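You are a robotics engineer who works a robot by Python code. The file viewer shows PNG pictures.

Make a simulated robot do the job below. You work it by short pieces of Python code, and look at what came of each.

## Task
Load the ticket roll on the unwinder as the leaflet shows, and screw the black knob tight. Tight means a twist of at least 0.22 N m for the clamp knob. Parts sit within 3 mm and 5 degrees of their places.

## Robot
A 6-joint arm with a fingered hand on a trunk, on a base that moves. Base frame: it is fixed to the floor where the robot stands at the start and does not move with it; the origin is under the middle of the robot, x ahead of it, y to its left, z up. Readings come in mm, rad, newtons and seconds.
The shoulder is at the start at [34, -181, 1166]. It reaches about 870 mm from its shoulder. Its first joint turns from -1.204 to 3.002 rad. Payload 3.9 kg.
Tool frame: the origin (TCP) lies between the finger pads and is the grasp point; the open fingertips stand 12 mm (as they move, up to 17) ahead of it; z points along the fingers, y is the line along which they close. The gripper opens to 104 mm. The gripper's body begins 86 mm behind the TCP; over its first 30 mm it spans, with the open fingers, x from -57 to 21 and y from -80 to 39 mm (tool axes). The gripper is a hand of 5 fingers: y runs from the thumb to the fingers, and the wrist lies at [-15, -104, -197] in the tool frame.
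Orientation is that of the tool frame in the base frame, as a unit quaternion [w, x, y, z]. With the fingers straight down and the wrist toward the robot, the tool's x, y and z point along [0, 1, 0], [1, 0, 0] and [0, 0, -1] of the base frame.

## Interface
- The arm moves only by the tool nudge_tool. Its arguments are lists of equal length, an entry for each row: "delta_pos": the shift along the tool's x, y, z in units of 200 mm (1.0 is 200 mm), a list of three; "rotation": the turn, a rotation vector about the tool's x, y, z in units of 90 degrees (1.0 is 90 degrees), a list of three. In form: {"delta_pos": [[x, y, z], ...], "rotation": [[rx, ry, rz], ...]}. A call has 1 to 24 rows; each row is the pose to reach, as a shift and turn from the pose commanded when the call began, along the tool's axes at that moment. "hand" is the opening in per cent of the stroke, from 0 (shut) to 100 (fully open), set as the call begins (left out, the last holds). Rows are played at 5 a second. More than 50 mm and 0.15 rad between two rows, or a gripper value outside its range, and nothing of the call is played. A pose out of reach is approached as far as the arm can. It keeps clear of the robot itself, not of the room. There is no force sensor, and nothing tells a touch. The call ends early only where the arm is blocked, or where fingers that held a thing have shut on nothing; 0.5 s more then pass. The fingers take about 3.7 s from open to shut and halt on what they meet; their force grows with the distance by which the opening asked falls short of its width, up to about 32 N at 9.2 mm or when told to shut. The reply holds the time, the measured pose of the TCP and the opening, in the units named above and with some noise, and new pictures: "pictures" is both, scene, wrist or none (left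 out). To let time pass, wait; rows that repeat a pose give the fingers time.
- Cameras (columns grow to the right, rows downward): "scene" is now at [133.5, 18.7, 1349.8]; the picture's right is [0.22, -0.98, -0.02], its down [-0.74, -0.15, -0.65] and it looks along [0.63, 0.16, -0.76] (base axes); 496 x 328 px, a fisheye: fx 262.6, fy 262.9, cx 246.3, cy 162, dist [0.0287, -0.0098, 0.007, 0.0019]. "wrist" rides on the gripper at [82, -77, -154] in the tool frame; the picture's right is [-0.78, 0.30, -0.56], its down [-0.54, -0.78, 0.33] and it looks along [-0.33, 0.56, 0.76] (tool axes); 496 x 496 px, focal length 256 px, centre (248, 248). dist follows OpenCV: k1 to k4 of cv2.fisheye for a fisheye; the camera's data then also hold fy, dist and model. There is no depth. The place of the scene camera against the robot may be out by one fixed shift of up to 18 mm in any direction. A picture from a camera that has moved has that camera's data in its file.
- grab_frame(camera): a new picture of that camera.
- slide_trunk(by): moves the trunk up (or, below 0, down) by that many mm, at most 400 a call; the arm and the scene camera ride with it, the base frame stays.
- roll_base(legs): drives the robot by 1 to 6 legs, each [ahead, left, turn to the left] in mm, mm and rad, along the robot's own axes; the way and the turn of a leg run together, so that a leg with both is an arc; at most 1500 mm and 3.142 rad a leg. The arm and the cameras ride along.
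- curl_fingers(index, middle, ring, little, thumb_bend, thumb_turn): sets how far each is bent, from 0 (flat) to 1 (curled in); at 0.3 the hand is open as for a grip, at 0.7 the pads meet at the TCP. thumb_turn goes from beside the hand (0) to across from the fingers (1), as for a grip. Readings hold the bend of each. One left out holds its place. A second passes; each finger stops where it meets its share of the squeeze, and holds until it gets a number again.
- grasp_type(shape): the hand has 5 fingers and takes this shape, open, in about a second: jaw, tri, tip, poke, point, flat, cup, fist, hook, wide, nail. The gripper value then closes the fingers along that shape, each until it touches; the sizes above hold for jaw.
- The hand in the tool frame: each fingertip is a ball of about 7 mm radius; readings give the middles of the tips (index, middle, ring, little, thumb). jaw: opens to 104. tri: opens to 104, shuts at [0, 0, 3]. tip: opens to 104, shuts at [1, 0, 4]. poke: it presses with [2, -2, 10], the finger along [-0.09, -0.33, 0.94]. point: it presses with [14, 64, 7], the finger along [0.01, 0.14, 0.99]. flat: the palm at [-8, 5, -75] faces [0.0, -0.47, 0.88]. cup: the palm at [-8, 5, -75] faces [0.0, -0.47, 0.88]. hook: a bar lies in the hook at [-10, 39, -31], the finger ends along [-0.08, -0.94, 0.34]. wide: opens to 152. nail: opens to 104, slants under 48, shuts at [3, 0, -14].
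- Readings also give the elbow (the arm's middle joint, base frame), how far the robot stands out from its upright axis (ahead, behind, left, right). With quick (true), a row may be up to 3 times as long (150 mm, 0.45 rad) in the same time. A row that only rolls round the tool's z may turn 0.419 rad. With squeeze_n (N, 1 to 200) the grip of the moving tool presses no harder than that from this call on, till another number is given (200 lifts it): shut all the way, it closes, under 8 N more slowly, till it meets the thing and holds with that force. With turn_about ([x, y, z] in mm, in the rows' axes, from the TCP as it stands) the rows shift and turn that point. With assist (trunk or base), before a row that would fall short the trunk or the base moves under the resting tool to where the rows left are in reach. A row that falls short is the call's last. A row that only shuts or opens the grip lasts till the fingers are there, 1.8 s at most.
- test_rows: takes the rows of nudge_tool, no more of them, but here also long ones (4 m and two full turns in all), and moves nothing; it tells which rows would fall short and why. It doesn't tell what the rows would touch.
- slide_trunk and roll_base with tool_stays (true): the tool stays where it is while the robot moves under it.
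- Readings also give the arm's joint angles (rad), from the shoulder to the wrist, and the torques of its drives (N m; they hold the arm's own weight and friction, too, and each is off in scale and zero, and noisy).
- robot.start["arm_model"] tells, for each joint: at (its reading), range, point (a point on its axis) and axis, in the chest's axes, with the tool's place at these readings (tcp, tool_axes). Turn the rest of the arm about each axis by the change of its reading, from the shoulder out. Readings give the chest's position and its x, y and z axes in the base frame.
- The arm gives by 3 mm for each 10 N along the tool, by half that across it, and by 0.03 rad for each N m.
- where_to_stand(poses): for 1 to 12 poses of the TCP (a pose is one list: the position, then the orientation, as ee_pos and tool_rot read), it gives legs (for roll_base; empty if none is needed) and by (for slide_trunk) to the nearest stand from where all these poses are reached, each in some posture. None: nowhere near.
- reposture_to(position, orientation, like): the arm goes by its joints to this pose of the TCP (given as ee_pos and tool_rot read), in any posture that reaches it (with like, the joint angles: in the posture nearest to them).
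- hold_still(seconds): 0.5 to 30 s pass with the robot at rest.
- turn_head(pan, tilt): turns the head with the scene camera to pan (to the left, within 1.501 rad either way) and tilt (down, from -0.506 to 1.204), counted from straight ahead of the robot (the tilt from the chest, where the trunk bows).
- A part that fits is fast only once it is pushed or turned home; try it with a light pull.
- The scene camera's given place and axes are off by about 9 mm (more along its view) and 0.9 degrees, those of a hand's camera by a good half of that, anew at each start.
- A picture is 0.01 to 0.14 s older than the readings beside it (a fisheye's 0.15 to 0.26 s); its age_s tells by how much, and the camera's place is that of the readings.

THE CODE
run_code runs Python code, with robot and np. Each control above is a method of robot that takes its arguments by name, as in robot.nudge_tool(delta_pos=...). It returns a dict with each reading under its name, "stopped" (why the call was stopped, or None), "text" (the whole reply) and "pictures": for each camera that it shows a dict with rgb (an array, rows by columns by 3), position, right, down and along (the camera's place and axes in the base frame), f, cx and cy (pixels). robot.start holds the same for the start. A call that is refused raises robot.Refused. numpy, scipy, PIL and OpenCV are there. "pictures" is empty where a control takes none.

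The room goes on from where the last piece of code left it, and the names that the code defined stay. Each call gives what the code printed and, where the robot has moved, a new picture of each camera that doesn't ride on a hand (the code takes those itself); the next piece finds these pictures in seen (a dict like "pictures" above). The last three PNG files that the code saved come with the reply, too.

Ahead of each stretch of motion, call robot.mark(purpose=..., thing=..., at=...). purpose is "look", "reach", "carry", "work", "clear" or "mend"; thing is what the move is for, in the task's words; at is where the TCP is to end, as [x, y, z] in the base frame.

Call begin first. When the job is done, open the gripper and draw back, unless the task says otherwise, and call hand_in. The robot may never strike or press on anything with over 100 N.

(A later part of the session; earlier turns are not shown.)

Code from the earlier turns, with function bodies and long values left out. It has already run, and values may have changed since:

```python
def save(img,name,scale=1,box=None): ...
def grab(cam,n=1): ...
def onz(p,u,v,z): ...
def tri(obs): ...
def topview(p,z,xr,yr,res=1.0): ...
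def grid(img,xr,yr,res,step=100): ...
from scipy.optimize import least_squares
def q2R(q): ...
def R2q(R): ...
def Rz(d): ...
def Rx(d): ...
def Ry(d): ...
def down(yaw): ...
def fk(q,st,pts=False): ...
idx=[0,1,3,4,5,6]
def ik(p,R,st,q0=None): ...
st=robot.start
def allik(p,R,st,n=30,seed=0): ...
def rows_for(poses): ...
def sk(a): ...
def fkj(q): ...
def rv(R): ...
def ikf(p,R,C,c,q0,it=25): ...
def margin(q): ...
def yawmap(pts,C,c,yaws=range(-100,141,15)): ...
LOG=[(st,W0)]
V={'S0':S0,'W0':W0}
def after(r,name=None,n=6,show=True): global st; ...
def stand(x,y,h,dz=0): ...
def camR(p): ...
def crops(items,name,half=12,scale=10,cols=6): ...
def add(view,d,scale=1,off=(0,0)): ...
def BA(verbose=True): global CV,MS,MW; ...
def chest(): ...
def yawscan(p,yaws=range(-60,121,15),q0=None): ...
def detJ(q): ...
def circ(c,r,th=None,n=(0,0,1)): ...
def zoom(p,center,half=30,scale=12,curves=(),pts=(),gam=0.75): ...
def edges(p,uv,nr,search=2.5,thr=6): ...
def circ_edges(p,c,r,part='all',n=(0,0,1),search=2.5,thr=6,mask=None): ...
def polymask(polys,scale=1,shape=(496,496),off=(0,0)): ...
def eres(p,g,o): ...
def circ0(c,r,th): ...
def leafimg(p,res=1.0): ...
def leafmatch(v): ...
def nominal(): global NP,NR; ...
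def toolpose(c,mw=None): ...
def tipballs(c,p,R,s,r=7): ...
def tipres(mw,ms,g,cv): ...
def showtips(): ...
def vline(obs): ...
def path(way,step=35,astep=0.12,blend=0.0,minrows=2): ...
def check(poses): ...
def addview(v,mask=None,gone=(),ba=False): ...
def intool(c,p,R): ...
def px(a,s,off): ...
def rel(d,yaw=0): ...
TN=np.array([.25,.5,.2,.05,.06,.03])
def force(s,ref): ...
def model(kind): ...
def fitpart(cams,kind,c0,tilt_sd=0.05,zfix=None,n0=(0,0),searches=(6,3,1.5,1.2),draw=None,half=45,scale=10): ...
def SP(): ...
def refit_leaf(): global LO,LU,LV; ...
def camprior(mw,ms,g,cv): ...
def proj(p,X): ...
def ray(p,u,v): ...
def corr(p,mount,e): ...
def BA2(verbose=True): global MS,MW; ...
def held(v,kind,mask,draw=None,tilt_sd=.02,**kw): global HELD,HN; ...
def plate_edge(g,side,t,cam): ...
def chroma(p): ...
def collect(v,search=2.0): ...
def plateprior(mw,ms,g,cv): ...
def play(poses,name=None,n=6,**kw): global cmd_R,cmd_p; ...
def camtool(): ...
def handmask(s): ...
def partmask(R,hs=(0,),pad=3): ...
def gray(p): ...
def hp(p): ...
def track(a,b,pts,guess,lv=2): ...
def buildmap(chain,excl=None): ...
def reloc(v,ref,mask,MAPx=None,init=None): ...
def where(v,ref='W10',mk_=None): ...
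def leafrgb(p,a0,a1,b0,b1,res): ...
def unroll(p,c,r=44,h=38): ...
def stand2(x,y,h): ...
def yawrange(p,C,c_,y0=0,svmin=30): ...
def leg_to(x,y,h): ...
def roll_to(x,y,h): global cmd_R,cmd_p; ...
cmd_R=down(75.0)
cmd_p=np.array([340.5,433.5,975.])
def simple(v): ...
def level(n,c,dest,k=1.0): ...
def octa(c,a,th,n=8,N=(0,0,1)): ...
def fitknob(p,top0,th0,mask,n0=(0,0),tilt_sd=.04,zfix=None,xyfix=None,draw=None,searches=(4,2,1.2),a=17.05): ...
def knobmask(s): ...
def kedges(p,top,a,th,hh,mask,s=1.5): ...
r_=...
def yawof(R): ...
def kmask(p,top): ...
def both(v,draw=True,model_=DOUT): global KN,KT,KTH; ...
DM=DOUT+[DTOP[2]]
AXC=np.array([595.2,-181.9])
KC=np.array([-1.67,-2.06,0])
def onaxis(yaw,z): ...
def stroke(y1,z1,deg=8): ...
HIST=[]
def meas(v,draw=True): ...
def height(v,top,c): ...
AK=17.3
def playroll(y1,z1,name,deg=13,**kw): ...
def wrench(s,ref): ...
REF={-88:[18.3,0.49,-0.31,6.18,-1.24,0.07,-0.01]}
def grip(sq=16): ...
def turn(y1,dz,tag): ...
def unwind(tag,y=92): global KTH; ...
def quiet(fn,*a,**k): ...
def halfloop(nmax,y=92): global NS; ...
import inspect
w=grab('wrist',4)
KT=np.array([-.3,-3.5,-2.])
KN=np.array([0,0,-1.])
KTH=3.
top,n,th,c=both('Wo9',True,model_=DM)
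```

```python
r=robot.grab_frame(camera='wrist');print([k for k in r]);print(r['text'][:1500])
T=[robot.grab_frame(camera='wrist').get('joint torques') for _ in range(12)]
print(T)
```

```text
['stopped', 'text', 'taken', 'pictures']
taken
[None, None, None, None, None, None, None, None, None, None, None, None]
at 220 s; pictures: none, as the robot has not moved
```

```python
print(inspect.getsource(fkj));print(robot.start['arm_model'])
print(len(LOG))
for i,(s,w) in enumerate(LOG):
    print(i,s['time'],s['ee_pos'],round(yawof(q2R(s['tool_rot']))),s['gripper_width'],s['joint angles'][4:],s['joint torques'])
```

```text
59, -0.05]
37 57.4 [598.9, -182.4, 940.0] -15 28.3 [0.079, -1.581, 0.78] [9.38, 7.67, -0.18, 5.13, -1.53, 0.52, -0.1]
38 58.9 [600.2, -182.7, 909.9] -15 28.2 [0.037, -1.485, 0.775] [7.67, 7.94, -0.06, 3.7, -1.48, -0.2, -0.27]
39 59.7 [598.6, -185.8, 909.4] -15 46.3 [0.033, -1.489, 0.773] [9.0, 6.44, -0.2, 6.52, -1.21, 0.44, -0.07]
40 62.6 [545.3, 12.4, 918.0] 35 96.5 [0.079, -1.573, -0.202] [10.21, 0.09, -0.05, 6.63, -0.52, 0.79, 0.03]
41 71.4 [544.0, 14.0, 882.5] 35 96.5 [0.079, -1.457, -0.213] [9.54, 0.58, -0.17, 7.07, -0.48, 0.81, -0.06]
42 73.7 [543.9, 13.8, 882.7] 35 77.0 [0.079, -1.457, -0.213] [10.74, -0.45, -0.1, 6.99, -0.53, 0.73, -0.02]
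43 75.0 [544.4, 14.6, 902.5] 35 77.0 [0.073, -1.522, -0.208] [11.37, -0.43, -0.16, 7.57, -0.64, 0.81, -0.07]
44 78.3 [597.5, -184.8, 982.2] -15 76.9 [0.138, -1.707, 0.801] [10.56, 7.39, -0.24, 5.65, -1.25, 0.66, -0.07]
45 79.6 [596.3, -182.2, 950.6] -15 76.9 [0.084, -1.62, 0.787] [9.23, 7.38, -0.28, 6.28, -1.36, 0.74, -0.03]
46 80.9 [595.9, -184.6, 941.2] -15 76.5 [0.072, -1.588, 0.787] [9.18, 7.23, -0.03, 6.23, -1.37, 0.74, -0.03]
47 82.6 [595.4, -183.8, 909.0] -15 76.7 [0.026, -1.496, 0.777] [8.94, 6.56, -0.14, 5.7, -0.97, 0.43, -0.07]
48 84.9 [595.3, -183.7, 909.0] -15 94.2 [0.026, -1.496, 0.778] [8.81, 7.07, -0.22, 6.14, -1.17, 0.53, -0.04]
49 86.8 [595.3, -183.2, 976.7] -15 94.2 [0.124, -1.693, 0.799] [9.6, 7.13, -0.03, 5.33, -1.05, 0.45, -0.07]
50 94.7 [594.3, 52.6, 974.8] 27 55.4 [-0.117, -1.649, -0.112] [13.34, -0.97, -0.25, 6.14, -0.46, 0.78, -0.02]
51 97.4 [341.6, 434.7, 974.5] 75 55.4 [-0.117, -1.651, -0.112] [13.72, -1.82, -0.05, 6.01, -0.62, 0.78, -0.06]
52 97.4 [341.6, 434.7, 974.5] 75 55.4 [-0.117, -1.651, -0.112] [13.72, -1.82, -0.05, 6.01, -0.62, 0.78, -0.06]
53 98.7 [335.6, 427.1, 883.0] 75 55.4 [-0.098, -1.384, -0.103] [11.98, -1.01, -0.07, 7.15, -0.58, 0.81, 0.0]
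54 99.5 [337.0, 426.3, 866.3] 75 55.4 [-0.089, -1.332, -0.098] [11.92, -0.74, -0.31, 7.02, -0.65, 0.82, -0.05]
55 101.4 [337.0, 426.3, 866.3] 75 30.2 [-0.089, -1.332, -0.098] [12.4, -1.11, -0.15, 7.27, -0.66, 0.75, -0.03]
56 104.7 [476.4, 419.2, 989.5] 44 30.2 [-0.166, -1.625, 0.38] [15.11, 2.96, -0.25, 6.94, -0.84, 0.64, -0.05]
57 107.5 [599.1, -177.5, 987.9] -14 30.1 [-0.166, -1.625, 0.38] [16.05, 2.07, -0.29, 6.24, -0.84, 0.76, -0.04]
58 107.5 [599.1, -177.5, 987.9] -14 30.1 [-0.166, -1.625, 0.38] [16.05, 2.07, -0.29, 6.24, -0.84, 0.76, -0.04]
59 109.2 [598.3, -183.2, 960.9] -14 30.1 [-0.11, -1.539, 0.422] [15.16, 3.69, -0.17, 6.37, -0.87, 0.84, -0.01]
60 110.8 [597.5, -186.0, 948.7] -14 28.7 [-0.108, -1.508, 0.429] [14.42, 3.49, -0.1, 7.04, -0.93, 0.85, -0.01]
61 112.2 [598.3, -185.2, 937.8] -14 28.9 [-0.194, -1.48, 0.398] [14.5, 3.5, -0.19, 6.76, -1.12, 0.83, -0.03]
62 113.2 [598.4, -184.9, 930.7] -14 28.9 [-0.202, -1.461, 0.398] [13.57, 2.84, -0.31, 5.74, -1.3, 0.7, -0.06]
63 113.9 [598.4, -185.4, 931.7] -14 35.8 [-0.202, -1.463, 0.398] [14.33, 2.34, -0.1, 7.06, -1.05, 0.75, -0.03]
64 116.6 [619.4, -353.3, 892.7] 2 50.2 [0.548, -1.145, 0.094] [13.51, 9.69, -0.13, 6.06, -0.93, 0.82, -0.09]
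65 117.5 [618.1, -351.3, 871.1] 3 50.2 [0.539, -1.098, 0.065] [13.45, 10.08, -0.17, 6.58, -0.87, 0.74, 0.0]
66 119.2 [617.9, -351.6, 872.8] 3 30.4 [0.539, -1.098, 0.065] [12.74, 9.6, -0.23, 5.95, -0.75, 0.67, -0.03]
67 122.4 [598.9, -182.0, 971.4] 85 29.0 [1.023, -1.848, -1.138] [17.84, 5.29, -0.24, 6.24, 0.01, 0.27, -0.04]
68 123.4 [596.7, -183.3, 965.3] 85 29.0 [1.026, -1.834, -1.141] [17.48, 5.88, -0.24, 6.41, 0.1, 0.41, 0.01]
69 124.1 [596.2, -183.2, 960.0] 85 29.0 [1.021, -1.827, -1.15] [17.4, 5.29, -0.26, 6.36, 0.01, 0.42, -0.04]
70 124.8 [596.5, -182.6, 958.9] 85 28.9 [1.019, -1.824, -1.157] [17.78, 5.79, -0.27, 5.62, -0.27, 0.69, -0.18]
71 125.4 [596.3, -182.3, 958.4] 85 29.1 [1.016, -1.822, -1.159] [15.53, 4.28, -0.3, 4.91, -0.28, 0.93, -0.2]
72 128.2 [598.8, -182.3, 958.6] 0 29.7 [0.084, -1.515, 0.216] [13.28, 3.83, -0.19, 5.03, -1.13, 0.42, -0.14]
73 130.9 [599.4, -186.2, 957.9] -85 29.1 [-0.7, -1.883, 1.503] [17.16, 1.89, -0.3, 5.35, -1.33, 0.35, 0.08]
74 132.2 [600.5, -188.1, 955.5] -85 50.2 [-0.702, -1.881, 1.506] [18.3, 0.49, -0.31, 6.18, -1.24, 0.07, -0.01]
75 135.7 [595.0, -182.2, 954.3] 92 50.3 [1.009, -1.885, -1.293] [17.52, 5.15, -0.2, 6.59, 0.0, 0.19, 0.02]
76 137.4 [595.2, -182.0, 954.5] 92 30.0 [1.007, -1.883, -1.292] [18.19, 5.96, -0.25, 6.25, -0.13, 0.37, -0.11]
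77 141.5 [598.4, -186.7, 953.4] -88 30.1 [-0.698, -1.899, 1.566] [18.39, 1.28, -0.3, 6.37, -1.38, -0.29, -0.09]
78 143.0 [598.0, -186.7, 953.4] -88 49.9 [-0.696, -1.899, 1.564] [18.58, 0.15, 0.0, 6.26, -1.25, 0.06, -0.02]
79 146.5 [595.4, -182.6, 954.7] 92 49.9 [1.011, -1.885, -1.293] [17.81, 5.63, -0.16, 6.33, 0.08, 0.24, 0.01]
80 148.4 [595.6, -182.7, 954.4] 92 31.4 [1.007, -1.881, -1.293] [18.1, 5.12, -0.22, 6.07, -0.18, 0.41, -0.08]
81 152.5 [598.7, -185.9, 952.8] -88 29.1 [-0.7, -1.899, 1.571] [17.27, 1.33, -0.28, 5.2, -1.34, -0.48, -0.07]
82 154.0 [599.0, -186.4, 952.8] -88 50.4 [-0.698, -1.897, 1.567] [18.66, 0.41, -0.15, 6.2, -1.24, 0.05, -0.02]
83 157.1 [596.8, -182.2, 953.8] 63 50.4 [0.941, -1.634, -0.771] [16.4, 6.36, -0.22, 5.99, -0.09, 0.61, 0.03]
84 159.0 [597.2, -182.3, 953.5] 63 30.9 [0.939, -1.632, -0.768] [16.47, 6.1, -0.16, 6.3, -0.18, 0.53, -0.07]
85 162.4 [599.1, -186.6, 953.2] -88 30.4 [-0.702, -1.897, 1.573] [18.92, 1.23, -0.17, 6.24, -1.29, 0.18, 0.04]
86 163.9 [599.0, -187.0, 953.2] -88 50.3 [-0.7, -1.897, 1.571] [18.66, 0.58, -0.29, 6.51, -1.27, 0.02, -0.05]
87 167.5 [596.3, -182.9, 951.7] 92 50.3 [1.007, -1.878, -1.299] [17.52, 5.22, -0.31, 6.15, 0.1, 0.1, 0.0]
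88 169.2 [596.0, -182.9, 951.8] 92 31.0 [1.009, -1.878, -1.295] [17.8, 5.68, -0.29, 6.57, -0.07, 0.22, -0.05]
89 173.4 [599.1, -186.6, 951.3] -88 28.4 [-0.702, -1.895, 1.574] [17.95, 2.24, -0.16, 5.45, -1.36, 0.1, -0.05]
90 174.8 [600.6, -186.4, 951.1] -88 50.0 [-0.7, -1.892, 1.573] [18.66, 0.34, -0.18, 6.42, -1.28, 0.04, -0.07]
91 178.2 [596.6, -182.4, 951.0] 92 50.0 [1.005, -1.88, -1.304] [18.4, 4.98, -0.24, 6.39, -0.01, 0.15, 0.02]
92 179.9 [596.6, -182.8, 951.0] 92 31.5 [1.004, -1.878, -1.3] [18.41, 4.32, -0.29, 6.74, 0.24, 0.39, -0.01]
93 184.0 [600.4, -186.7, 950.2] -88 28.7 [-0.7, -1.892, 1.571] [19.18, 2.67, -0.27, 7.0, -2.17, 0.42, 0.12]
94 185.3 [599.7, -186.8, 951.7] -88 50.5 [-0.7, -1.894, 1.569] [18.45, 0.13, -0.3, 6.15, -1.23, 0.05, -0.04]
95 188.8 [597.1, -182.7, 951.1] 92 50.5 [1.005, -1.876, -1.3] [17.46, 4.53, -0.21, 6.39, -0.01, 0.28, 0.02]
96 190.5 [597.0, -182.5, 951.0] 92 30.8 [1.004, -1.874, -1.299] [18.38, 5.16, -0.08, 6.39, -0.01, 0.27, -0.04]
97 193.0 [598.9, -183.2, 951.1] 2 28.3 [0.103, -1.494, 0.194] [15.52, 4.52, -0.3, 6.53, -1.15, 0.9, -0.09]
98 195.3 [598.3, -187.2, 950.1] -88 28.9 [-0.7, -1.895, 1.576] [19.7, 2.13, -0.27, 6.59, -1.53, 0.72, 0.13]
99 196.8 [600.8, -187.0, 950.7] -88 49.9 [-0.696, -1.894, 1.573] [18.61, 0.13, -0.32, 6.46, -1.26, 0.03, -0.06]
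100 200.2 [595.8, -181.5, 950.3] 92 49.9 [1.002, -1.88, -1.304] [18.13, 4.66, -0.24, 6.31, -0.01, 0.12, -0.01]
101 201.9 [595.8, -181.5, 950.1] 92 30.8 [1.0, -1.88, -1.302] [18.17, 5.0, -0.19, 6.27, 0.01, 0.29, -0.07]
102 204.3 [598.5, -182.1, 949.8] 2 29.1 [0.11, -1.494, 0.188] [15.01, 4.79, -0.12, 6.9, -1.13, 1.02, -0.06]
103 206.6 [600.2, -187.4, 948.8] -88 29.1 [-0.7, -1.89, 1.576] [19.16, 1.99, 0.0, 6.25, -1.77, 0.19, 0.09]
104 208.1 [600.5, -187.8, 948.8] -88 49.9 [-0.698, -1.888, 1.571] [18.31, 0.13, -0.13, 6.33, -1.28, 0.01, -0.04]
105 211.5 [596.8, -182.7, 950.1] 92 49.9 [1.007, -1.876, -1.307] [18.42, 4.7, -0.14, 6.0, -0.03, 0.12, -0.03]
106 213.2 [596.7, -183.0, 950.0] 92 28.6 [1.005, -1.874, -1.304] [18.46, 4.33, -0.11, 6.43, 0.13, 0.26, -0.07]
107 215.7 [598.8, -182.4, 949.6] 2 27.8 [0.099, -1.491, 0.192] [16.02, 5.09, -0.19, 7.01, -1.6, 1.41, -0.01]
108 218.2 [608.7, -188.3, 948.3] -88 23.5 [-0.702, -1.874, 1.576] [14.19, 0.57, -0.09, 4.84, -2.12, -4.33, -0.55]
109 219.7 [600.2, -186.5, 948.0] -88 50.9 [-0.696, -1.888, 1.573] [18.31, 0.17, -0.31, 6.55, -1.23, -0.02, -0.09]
at 220 s; pictures: none, as the robot has not moved
```

```python
def axes(s):
    q=np.array(s['joint angles']);J=fkj(q)[2].copy();J[:3]/=1000;J[3:]/=200;C=np.array(s['chest axes']).T
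    return (C@J[:3]).T,(C@J[3:]).T
free=[i for i,(s,w) in enumerate(LOG) if (s['gripper_width']>45 and not 42<=i<=47) and i>=1]
free+= [56,57,59,67,68]
print(free)
g=np.array([0,0,-9.81])
def wm(x,s,A=None):
    A=axes(s)[1] if A is None else A;R=q2R(s['tool_rot'])
    return (A[4:]@np.cross(R@x[:3],g))*np.r_[1+x[6],1+x[7],1+x[8]]+x[3:6]
AA={i:axes(LOG[i][0])[1] for i in free}
f=lambda x:np.r_[np.concatenate([wm(x,LOG[i][0],AA[i])-LOG[i][0]['joint torques'][4:] for i in free])/.04,x[6:]/.05]
r_=least_squares(f,np.zeros(9),loss='soft_l1');XW=r_.x;print(np.round(XW,4).tolist())
res=r_.fun[:-3].reshape(-1,3)*.04
for i,e in zip(free,res): print(i,round(yawof(q2R(LOG[i][0]['tool_rot']))),-e)
print(axes(st)[1][4:],axes(LOG[107][0])[1][4:],axes(LOG[105][0])[1][4:])
```

```text
[1, 2, 3, 4, 5, 6, 7, 8, 9, 10, 11, 20, 21, 22, 23, 32, 33, 39, 40, 41, 48, 49, 50, 51, 52, 53, 54, 64, 65, 74, 75, 78, 79, 82, 83, 86, 87, 90, 91, 94, 95, 99, 100, 104, 105, 109, 56, 57, 59, 67, 68]
Traceback (most recent call last):
  File "code87", line 13, in <module>
    r_=least_squares(f,np.zeros(9),loss='soft_l1');XW=r_.x;print(np.round(XW,4).tolist())
  File "code87", line 12, in <lambda>
    f=lambda x:np.r_[np.concatenate([wm(x,LOG[i][0],AA[i])-LOG[i][0]['joint torques'][4:] for i in free])/.04,x[6:]/.05]
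                                     ~~^^^^^^^^^^^^^^^^^^^
  File "code87", line 10, in wm
    return (A[4:]@np.cross(R@x[:3],g))*np.r_[1+x[6],1+x[7],1+x[8]]+x[3:6]
           ~~~~~~~~~~~~~~~~~~~~~~~~~~~^~~~~~~~~~~~~~~~~~~~~~~~~~~~
ValueError: operands could not be broadcast together with shapes (2,) (3,)
at 220 s; pictures: none, as the robot has not moved
```

```python
def wm(x,s,A=None):
    A=axes(s)[1] if A is None else A;R=q2R(s['tool_rot'])
    return (A[3:]@np.cross(R@x[:3],g))*np.r_[1+x[6],1+x[7],1+x[8]]+x[3:6]
r_=least_squares(f,np.zeros(9),loss='soft_l1');XW=r_.x;print(np.round(XW,4).tolist())
res=r_.fun[:-3].reshape(-1,3)*.04
for i,e in zip(free,res): print(i,round(yawof(q2R(LOG[i][0]['tool_rot']))),-e)
for s in (st,LOG[107][0],LOG[105][0]): print(np.c_[axes(s)[0][3:]*10,axes(s)[1][3:]])
```

```text
[0.0042, -0.0713, -0.037, -0.6241, 0.0477, -0.0105, -0.0229, 0.0212, 0.0004]
1 0 [ 0.3   0.09 -0.04]
2 0 [ 0.3   0.09 -0.04]
3 23 [ 0.31  0.03 -0.03]
4 15 [-0.05  0.09  0.04]
5 15 [-0.07 -0.01 -0.02]
6 12 [-0.19 -0.06  0.02]
7 12 [-0.21 -0.02  0.05]
8 12 [-0.2   0.01  0.03]
9 12 [-0.21  0.06 -0.02]
10 12 [-0.12 -0.25 -0.05]
11 12 [-0.12 -0.25 -0.05]
20 -15 [ 0.35 -0.25 -0.02]
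21 -15 [ 0.09 -0.07 -0.04]
22 -12 [-0.05 -0.08 -0.02]
23 -12 [-0.03  0.09  0.01]
32 -25 [ 0.04 -0.08 -0.04]
33 -25 [-0.15  0.09  0.04]
39 -15 [-0.09 -0.1  -0.04]
40 35 [0.   0.04 0.06]
41 35 [ 0.04  0.06 -0.03]
48 -15 [-0.04 -0.   -0.01]
49 -15 [ 0.08 -0.07 -0.04]
50 27 [0.12 0.02 0.01]
51 75 [-0.04  0.02 -0.03]
52 75 [-0.04  0.02 -0.03]
53 75 [0.01 0.05 0.03]
54 75 [-0.05  0.06 -0.02]
64 2 [-0.21  0.06 -0.06]
65 3 [-0.17 -0.02  0.03]
74 -85 [0.03 0.01 0.03]
75 92 [-0.   -0.09  0.05]
78 -88 [0.01 0.04 0.02]
79 92 [ 0.08 -0.04  0.04]
82 -88 [0.02 0.03 0.02]
83 63 [0.08 0.02 0.06]
86 -88 [-0.01  0.   -0.01]
87 92 [ 0.1  -0.18  0.03]
90 -88 [-0.02  0.02 -0.03]
91 92 [-0.01 -0.12  0.05]
94 -88 [ 0.03  0.03 -0.  ]
95 92 [-0.01  0.    0.05]
99 -88 [ 0.    0.02 -0.03]
100 92 [-0.01 -0.15  0.02]
104 -88 [-0.01 -0.01 -0.  ]
105 92 [-0.04 -0.15  0.  ]
109 -88 [ 0.03 -0.04 -0.05]
56 44 [ 0.07 -0.06 -0.02]
57 -14 [ 0.07  0.06 -0.01]
59 -14 [0.05 0.14 0.03]
67 85 [ 0.04 -0.11 -0.01]
68 85 [0.13 0.03 0.04]
[[ 0.03  1.56 -1.49  0.94  0.22  0.25]
 [ 2.2   0.17  0.13  0.03 -0.8   0.6 ]
 [ 0.36 -0.11  0.09  0.03 -0.6  -0.8 ]]
[[-0.19  2.17 -0.6   0.82  0.22  0.53]
 [ 1.9   0.48  1.06  0.18 -0.98  0.12]
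 [ 0.11  0.36  0.09  0.61  0.02 -0.8 ]]
[[-0.34  2.14  0.53  0.92  0.05  0.39]
 [ 2.1   0.68  0.17  0.29 -0.76 -0.58]
 [-0.36  0.11  0.09 -0.02  0.6  -0.8 ]]
at 220 s; pictures: none, as the robot has not moved
```

```python
def twist(s,kt=None):
    Jv,Jw=axes(s);R=q2R(s['tool_rot']);kt=np.r_[KT[:2] if kt is None else kt[:2],3.];d=R@kt/1000
    Jv=Jv+np.cross(Jw,d);dt=np.array(s['joint torques'][4:])-wm(XW,s)
    nv=np.linalg.svd(Jv[3:].T)[2][-1];T=-(nv@dt)/(nv@Jw[3:,2])
    F=np.linalg.lstsq(Jv[3:]@R[:,:2],dt+T*Jw[3:,2],rcond=None)[0]
    return round(T,3),F.round(1)
for i in range(72,110): print(i,round(yawof(q2R(LOG[i][0]['tool_rot']))),LOG[i][0]['gripper_width'],twist(LOG[i][0],np.array([-8.9,-4]) if i==108 else np.array([-.3,-3.3])))
robot.mark(purpose='reach',thing='black knob',at=[599,-183,948])
playroll(10,946.8,'Wu9');KTH=-4.5;top,n,th,c=meas('Wu9');print('h',height('Wu9',top,c),'twist',twist(st))
```

```text
72 0 29.7 (np.float64(-0.026), array([-1.7, -1.3]))
73 -85 29.1 (np.float64(0.068), array([1.5, 0.5]))
74 -85 50.2 (np.float64(0.031), array([ 0.1, -0.2]))
75 92 50.3 (np.float64(0.041), array([0.5, 0. ]))
76 92 30.0 (np.float64(-0.048), array([-0.7, -0.6]))
77 -88 30.1 (np.float64(-0.005), array([-1.4,  0.7]))
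78 -88 49.9 (np.float64(0.012), array([ 0.2, -0.1]))
79 92 49.9 (np.float64(0.03), array([0.4, 0.4]))
80 92 31.4 (np.float64(-0.003), array([-0.8, -0.7]))
81 -88 29.1 (np.float64(0.058), array([-2.1,  0.3]))
82 -88 50.4 (np.float64(0.015), array([ 0.2, -0.2]))
83 63 50.4 (np.float64(0.058), array([0.3, 0.3]))
84 63 30.9 (np.float64(-0.042), array([ 0. , -0.2]))
85 -88 30.4 (np.float64(0.051), array([0.9, 0.1]))
86 -88 50.3 (np.float64(-0.015), array([-0. ,  0.1]))
87 92 50.3 (np.float64(-0.01), array([0.9, 0.3]))
88 92 31.0 (np.float64(-0.021), array([ 0.1, -0.4]))
89 -88 28.4 (np.float64(-0.038), array([0.3, 0.7]))
90 -88 50.0 (np.float64(-0.041), array([-0. ,  0.2]))
91 92 50.0 (np.float64(0.035), array([ 0.6, -0.1]))
92 92 31.5 (np.float64(0.019), array([-0.2,  1.1]))
93 -88 28.7 (np.float64(0.027), array([2.1, 5.8]))
94 -88 50.5 (np.float64(-0.007), array([ 0.1, -0.2]))
95 92 50.5 (np.float64(0.06), array([0.1, 0. ]))
96 92 30.8 (np.float64(-0.008), array([-0. , -0.1]))
97 2 28.3 (np.float64(-0.016), array([-1.6,  1.2]))
98 -88 28.9 (np.float64(0.022), array([3.3, 1.8]))
99 -88 49.9 (np.float64(-0.031), array([-0.,  0.]))
100 92 49.9 (np.float64(-0.001), array([ 0.6, -0.1]))
101 92 30.8 (np.float64(-0.034), array([-0.2, -0. ]))
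102 2 29.1 (np.float64(0.003), array([-1.5,  1.7]))
103 -88 29.1 (np.float64(0.069), array([1.1, 3.1]))
104 -88 49.9 (np.float64(-0.001), array([-0. ,  0.1]))
105 92 49.9 (np.float64(-0.02), array([ 0.6, -0.3]))
106 92 28.6 (np.float64(-0.055), array([0. , 0.5]))
107 2 27.8 (np.float64(0.096), array([-3.2,  4.2]))
108 -88 23.5 (np.float64(0.299), array([-18.9,   4.3]))
109 -88 50.9 (np.float64(-0.048), array([-0.3, -0.2]))
{'stopped': None, 'time': 222.0, 'ee_pos': [599.3, -182.9, 948.3], 'tool_rot': [0.001, 0.643, 0.766, -0.001], 'gripper_width': 50.9, 'joint angles': [0.414, 0.265, 0.0, 1.733, 0.227, -1.484, 0.077], 'joint torques': [14.65, 4.14, -0.03, 6.91, -0.8, 0.7, -0.03]}
cmd [ 596.94 -179.9   946.8 ] err [ 2.36 -3.    1.5 ] rot err [-2.82 -0.25 -0.38] tips [[9.4, 31.5, 3.4], [-9.1, 32.2, 2.5], [-0.2, -32.8, 2.5]]
knob top [ 594.71 -180.67  952.81] tilt [-0.09 -0.39] yaw 4.9 sd [0.2  0.18 0.43] [0.46 0.54] 0.8 n 64 med 0.14
fit [ 595.36 -181.72  916.88] tilt deg [-0.1   0.19] sd [0.09 0.1  0.28] [0.21 0.22] n 37 med 0.15
KT [ 0.84 -3.25 -3.8 ] KTH -5.1 knob bottom - disc [-0.62  1.18 15.93] top - disc [-0.65  1.05 35.93]
disc in tool [-0.22 -2.79 32.14]
h (np.float64(34.211944466181876), np.float64(0.3606429506729232)) twist (np.float64(0.024), array([-0.3, -0.3]))
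at 222 s; pictures: scene, a.png, b.png
```

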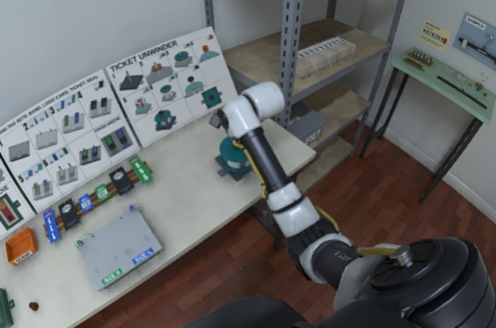

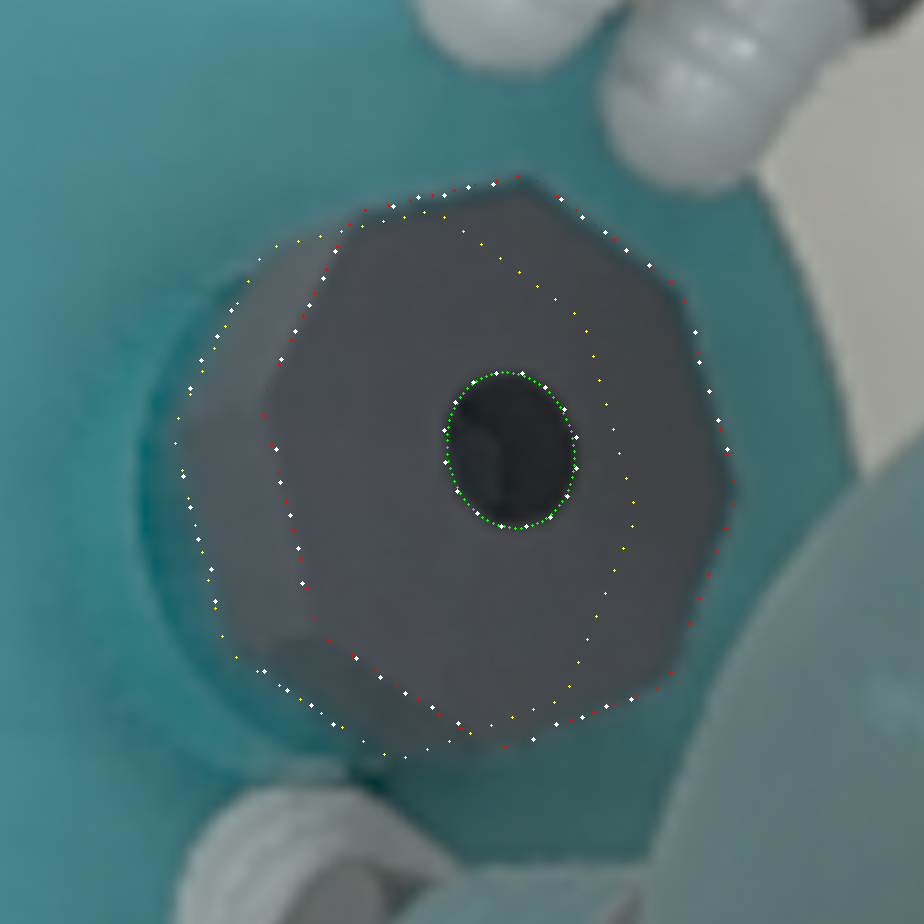

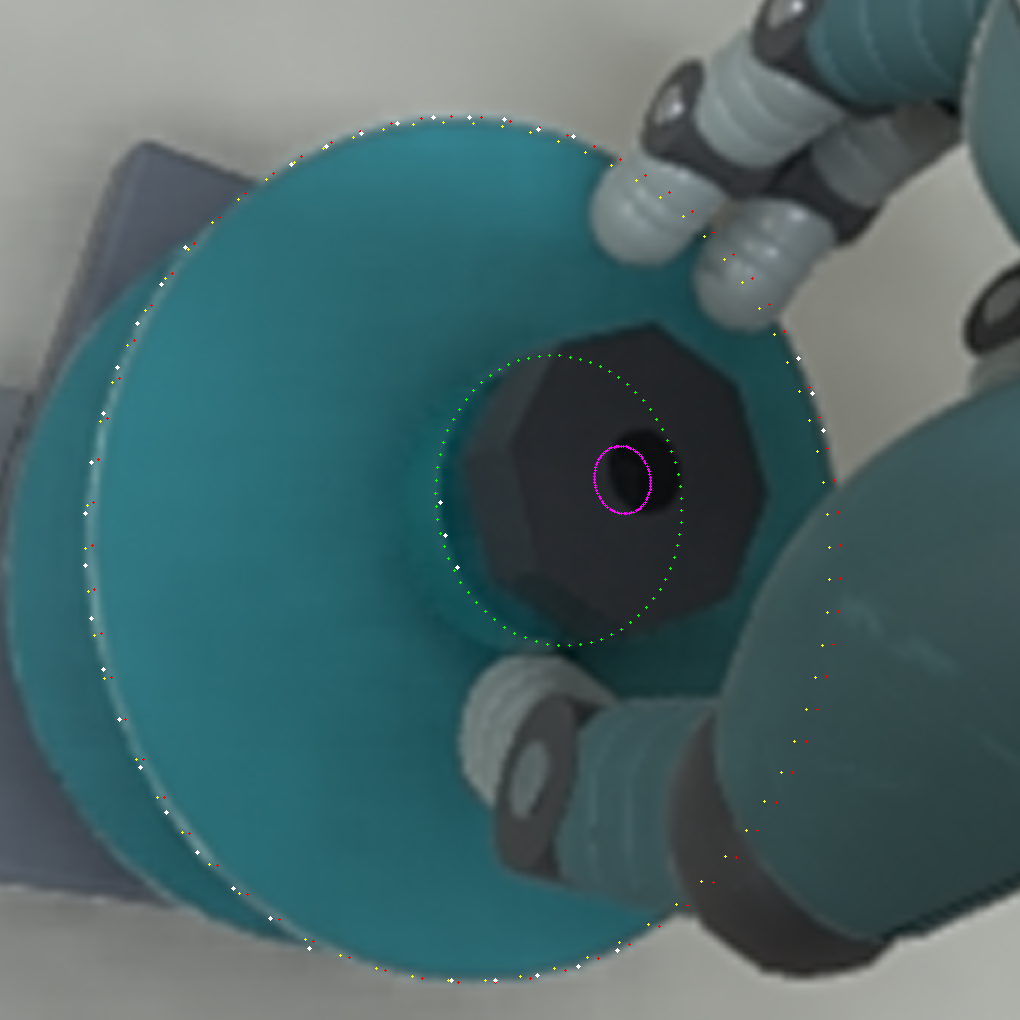

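```python
robot.mark(purpose='work',thing='black knob',at=[599,-183,948])
grip(30);print('twist',twist(st))
play([onaxis(6,946.8),onaxis(2,946.8)],'Wt1',n=8);KTH+=6
top,n,th,c=meas('Wt1');print('h',height('Wt1',top,c),'twist',twist(st))
```

```text
{'stopped': None, 'time': 223.8, 'ee_pos': [599.8, -182.8, 947.9], 'tool_rot': [0.0, 0.645, 0.765, 0.0], 'gripper_width': 25.5, 'joint angles': [0.412, 0.267, 0.0, 1.733, 0.227, -1.484, 0.082], 'joint torques': [15.14, 4.67, -0.17, 6.23, -0.64, 0.88, -0.04]}
cmd [ 596.94 -179.9   946.8 ] err [ 2.86 -2.9   1.1 ] rot err [ 0.    0.   -4.73] tips [[9.1, 18.6, 4.3], [-8.5, 20.3, 3.4], [-0.1, -23.6, 2.7]]
twist (np.float64(-0.033), array([0.2, 0.6]))
{'stopped': None, 'time': 224.6, 'ee_pos': [599.8, -181.9, 947.7], 'tool_rot': [0.001, 0.693, 0.721, 0.002], 'gripper_width': 23.4, 'joint angles': [0.412, 0.222, 0.0, 1.728, 0.106, -1.487, 0.187], 'joint torques': [15.07, 4.94, -0.26, 6.64, -1.5, 1.12, 0.06]}
cmd [ 597.2  -180.16  946.8 ] err [ 2.6  -1.74  0.9 ] rot err [ 1.49 -4.22  4.69] tips [[10.0, 17.0, 4.7], [-8.0, 19.6, 4.1], [-4.9, -23.8, 3.1]]
knob top [ 597.75 -184.11  951.21] tilt [-0.67 -0.39] yaw 4.6 sd [0.24 0.27 0.56] [0.64 0.62] 1.0 n 43 med 0.12
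fit [ 598.19 -185.15  915.69] tilt deg [-0.12  0.06] sd [0.09 0.11 0.26] [0.22 0.22] n 38 med 0.19
KT [-0.22 -2.65 -3.19] KTH 2.2 knob bottom - disc [-0.21  1.17 15.51] top - disc [-0.45  1.04 35.51]
disc in tool [-1.22 -2.4  32.32]
h (np.float64(33.95894915929398), np.float64(0.35122225382971356)) twist (np.float64(0.189), array([-2.7,  2.6]))
at 225 s; pictures: scene, a.png, b.png
```

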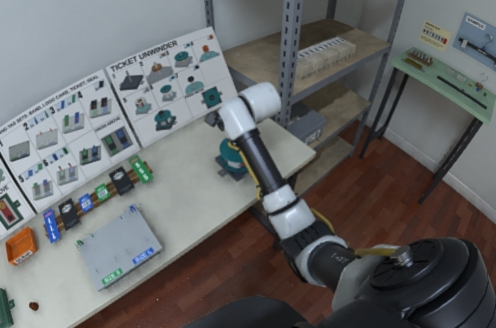

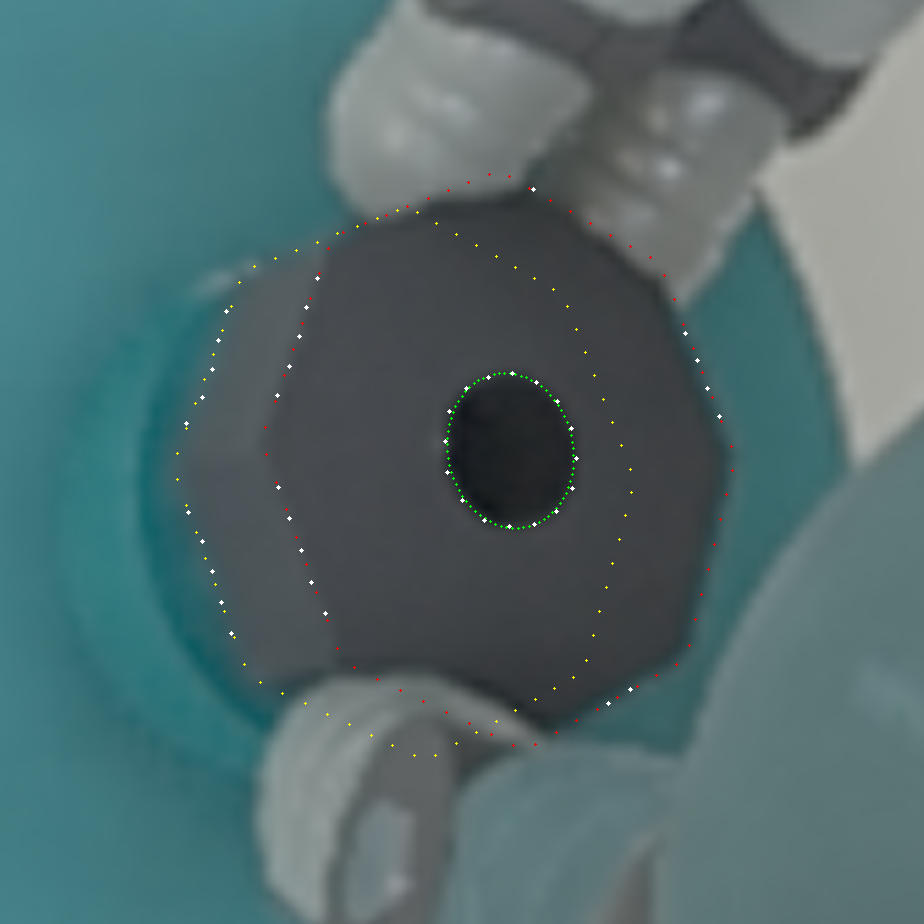

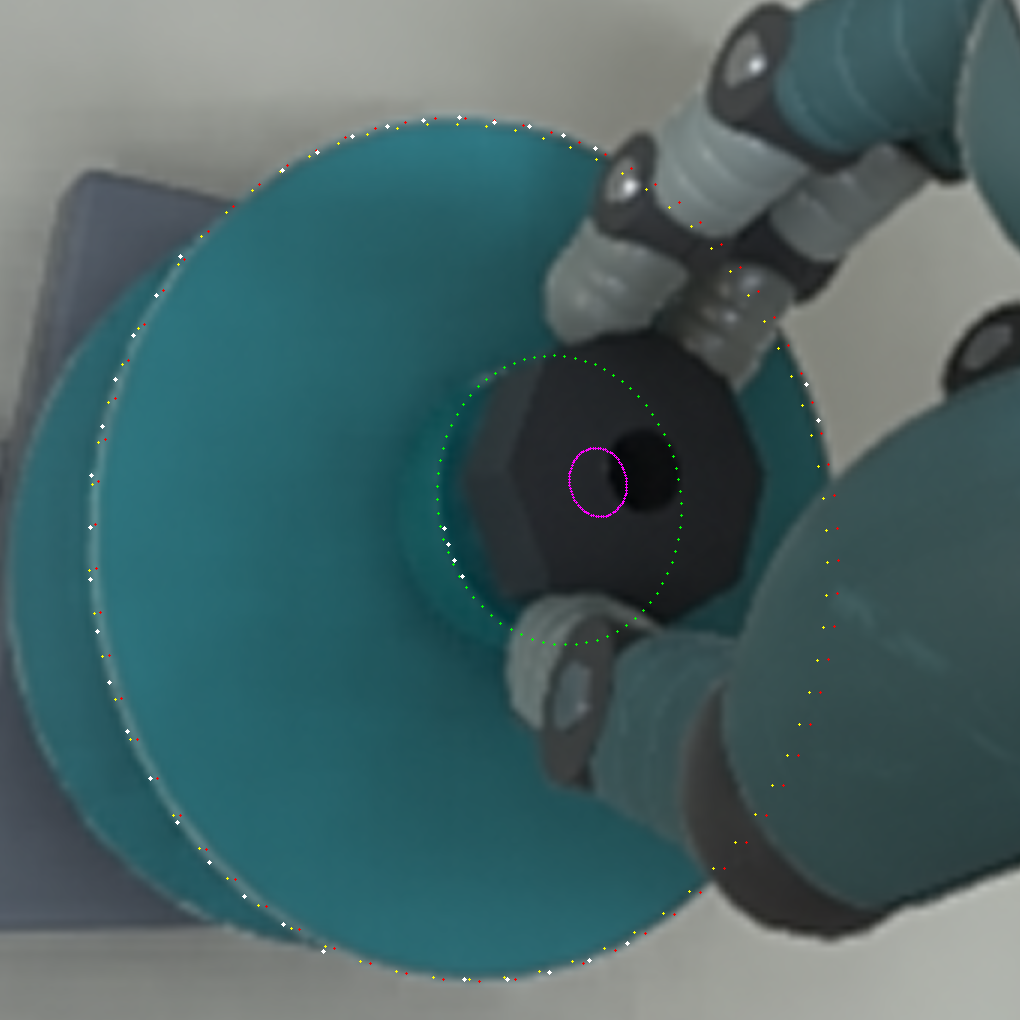

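```python
def tstep(y,tag):
    global KTH
    y0=yawof(cmd_R);play([onaxis((y0+y)/2,946.8),onaxis(y,946.8)],tag,n=8);KTH+=.7*(y0-y)
    top,n,th,c=meas(tag);print('>>> h',height(tag,top,c),'flat',th,'twist',twist(st))
tstep(-5,'Wt2')
```

```text
{'stopped': None, 'time': 225.5, 'ee_pos': [599.3, -180.8, 947.6], 'tool_rot': [-0.001, 0.732, 0.682, 0.001], 'gripper_width': 22.9, 'joint angles': [0.422, 0.182, 0.0, 1.71, 0.005, -1.497, 0.272], 'joint torques': [15.42, 6.65, -0.17, 6.46, -2.07, 0.89, 0.11]}
cmd [ 597.4  -180.42  946.8 ] err [ 1.9  -0.38  0.8 ] rot err [ 2.82 -0.12 16.57] tips [[9.3, 17.0, 2.2], [-8.0, 19.6, 4.1], [-6.3, -24.0, 1.9]]
knob top [ 595.18 -181.36  954.04] tilt [-0.14 -0.92] yaw 3.7 sd [0.9  1.3  2.35] [1.02 1.52] 1.6 n 29 med 0.12
fit [ 596.27 -183.25  916.74] tilt deg [-0.23  0.06] sd [0.08 0.09 0.22] [0.21 0.21] n 36 med 0.1
KT [-0.72 -3.34 -4.81] KTH 7.7 knob bottom - disc [-1.04  2.21 17.31] top - disc [-1.09  1.89 37.31]
disc in tool [-2.61 -2.1  32.49]
>>> h (np.float64(34.15099238526159), np.float64(0.17106811785419437)) flat 3.7489303099819855 twist (np.float64(0.346), array([-4.6,  2.6]))
at 225 s; pictures: scene, a.png, b.png
```

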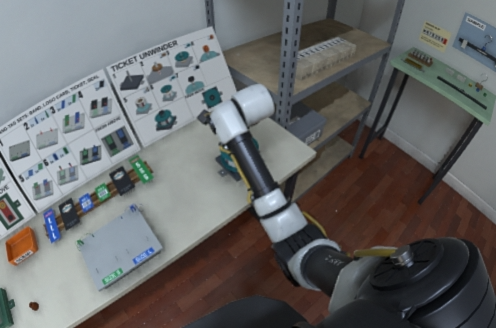

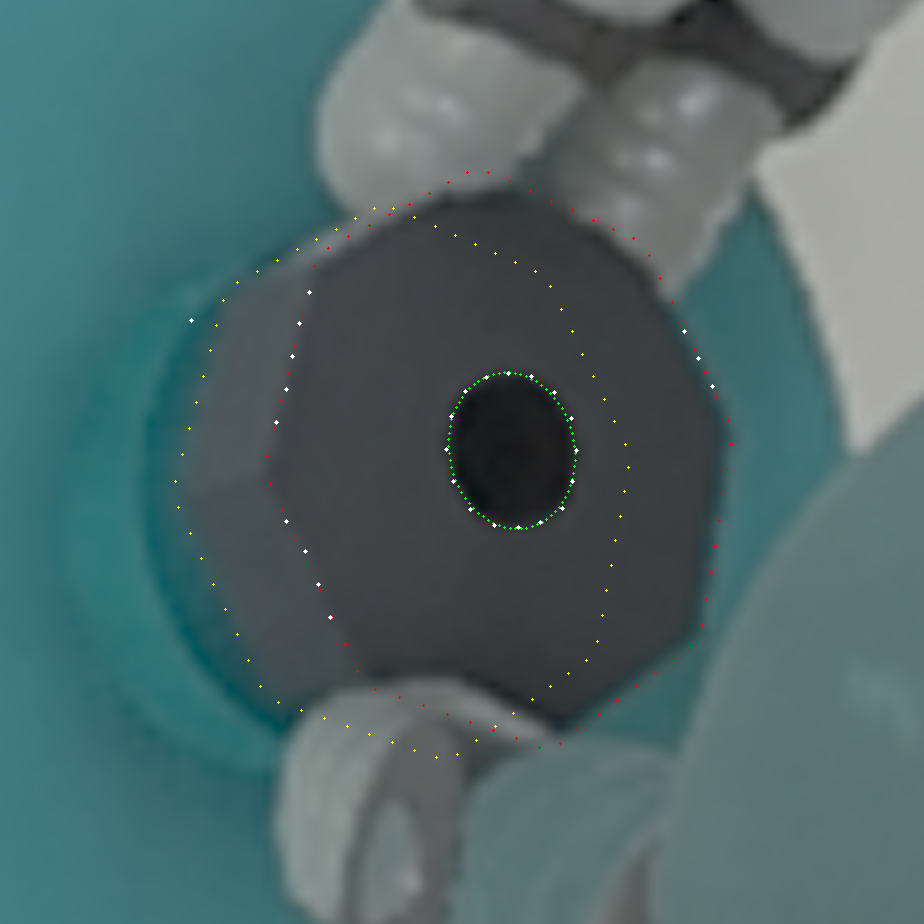

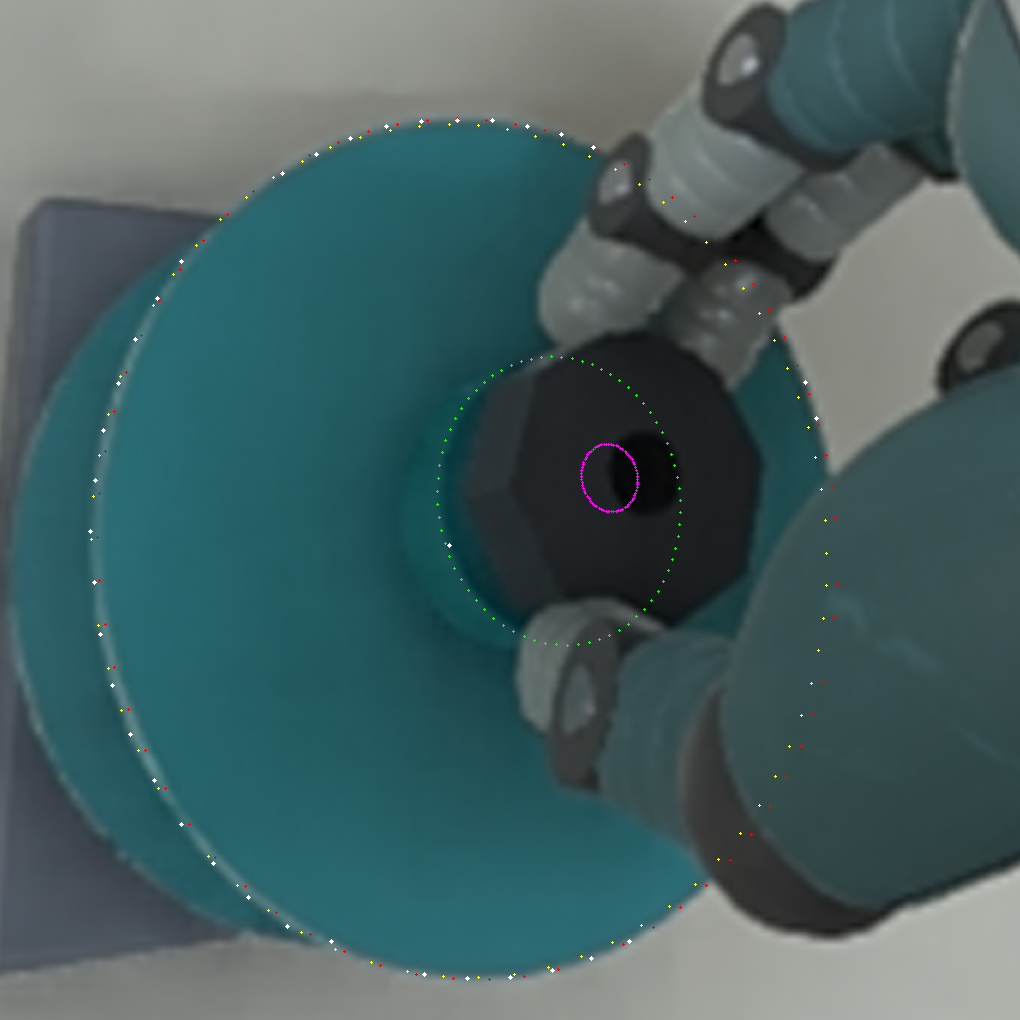

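```python
KT=np.array([-1.6,-2.5,-3.1]);tstep(-9,'Wt3')
```

```text
{'stopped': None, 'time': 226.3, 'ee_pos': [599.6, -181.3, 947.5], 'tool_rot': [0.0, 0.755, 0.656, -0.001], 'gripper_width': 22.5, 'joint angles': [0.428, 0.159, 0.0, 1.698, -0.058, -1.504, 0.326], 'joint torques': [15.23, 6.04, -0.15, 6.22, -2.26, 0.59, 0.3]}
cmd [ 597.5  -180.57  946.8 ] err [ 2.1  -0.73  0.7 ] rot err [-1.3   1.52 16.98] tips [[9.4, 18.2, 3.6], [-8.8, 19.6, 4.0], [-5.6, -25.5, 2.3]]
knob top [ 596.36 -181.35  952.58] tilt [-0.15 -0.11] yaw 0.5 sd [0.25 0.41 0.76] [0.89 0.68] 1.4 n 40 med 0.17
fit [ 597.13 -182.83  916.04] tilt deg [-0.16  0.16] sd [0.07 0.11 0.24] [0.22 0.22] n 35 med 0.13
KT [-0.8  -3.05 -4.03] KTH 8.4 knob bottom - disc [-0.71  1.52 16.53] top - disc [-0.77  1.48 36.53]
disc in tool [-2.16 -2.1  32.5 ]
>>> h (np.float64(34.12456890744261), np.float64(0.08915001895197713)) flat 0.4586663573218706 twist (np.float64(0.61), array([-4.8,  1.8]))
at 226 s; pictures: scene, a.png, b.png
```

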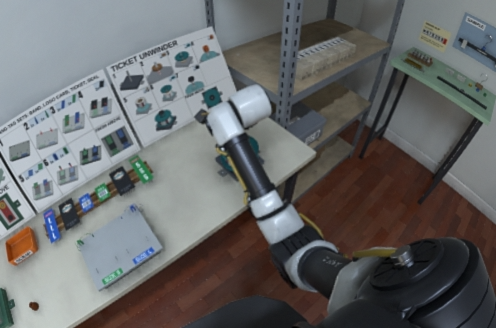

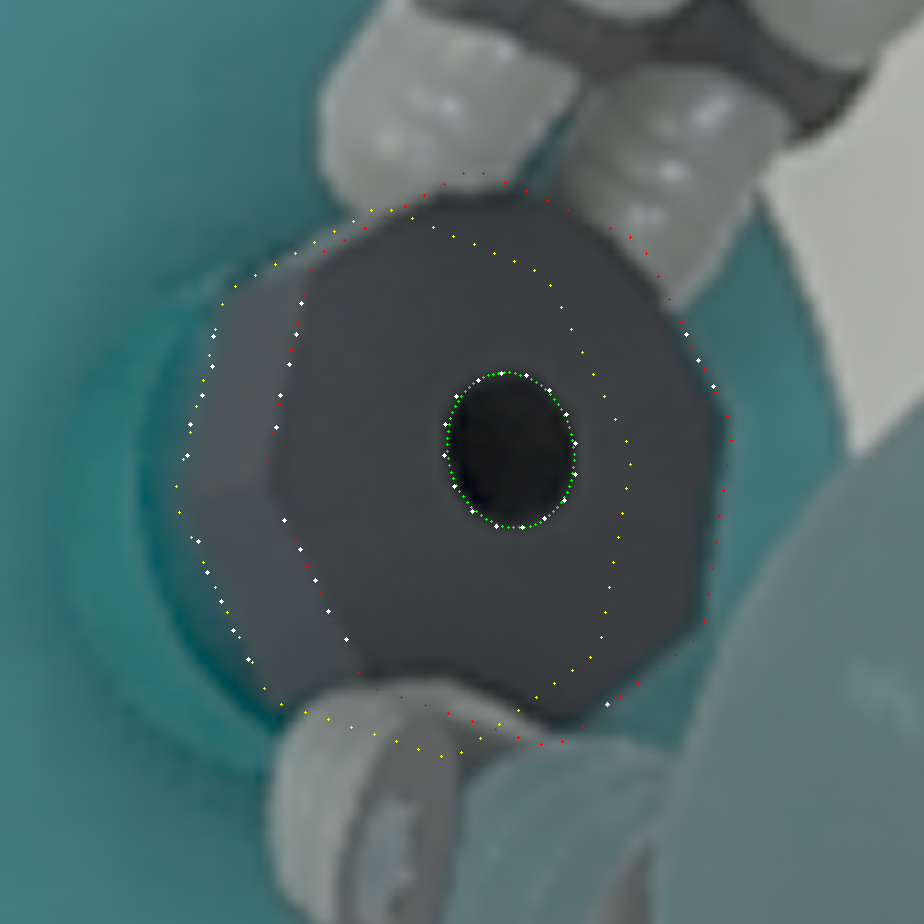

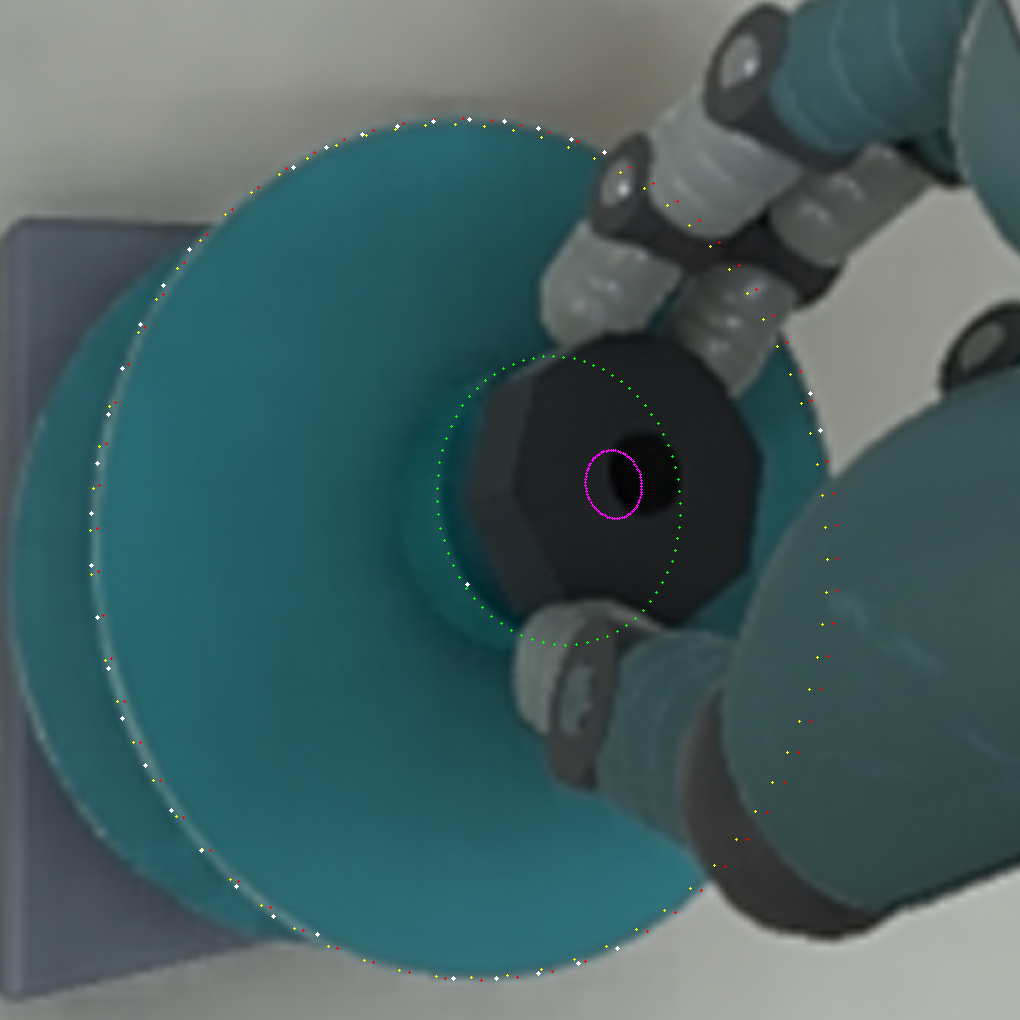

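```python
robot.mark(purpose='clear',thing='black knob',at=[530,-183,1050])
play([(cmd_p,cmd_R)],'Wf1',n=8,hand=55)
KT=np.array([0,-3.2,-3.2]);KTH=9.5
top,n,th,c=meas('Wf1');print('>>> h',height('Wf1',top,c),'flat',th,'twist',twist(st))
ps=path([(cmd_p+[0,0,55],cmd_R),(np.array([528,-180,1050.]),cmd_R)],30);check(ps);print([p for p,R in ps])
```

```text
{'stopped': None, 'time': 227.8, 'ee_pos': [600.3, -183.5, 949.1], 'tool_rot': [0.002, 0.761, 0.649, -0.001], 'gripper_width': 56.8, 'joint angles': [0.431, 0.155, 0.0, 1.695, -0.077, -1.508, 0.339], 'joint torques': [14.78, 3.18, -0.05, 6.53, -0.91, 0.69, -0.04]}
cmd [ 597.5  -180.57  946.8 ] err [ 2.8  -2.93  2.3 ] rot err [-4.34 -1.08 -1.45] tips [[9.2, 36.3, 3.9], [-9.2, 35.1, 3.2], [-0.4, -37.2, 2.8]]
knob top [ 596.01 -181.34  953.12] tilt [ 0.01 -0.25] yaw 2.2 sd [0.15 0.25 0.44] [0.56 0.47] 0.8 n 53 med 0.1
fit [ 596.6  -182.73  916.81] tilt deg [-0.18  0.3 ] sd [0.06 0.1  0.23] [0.21 0.21] n 35 med 0.1
KT [ 1.54 -3.62 -3.87] KTH 11.2 knob bottom - disc [-0.59  1.49 16.31] top - disc [-0.58  1.4  36.31]
disc in tool [ 0.44 -2.87 32.45]
>>> h (np.float64(34.10885401333792), np.float64(0.18666841519422542)) flat 2.1582572161163345 twist (np.float64(-0.002), array([-0.1, -0.1]))
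rows 6 err 0.1 sv 65.0 margin 0.1 q [ 0.45  0.16  0.    2.08 -0.07 -1.91  0.31]
every row is in reach
[array([ 597.5 , -180.57,  960.76]), array([ 597.5 , -180.57,  988.67]), array([ 585.34, -180.47, 1010.23]), array([ 562.41, -180.28, 1026.14]), array([ 539.47, -180.09, 1042.05]), array([ 528., -180., 1050.])]
at 228 s; pictures: scene, a.png, b.png
```

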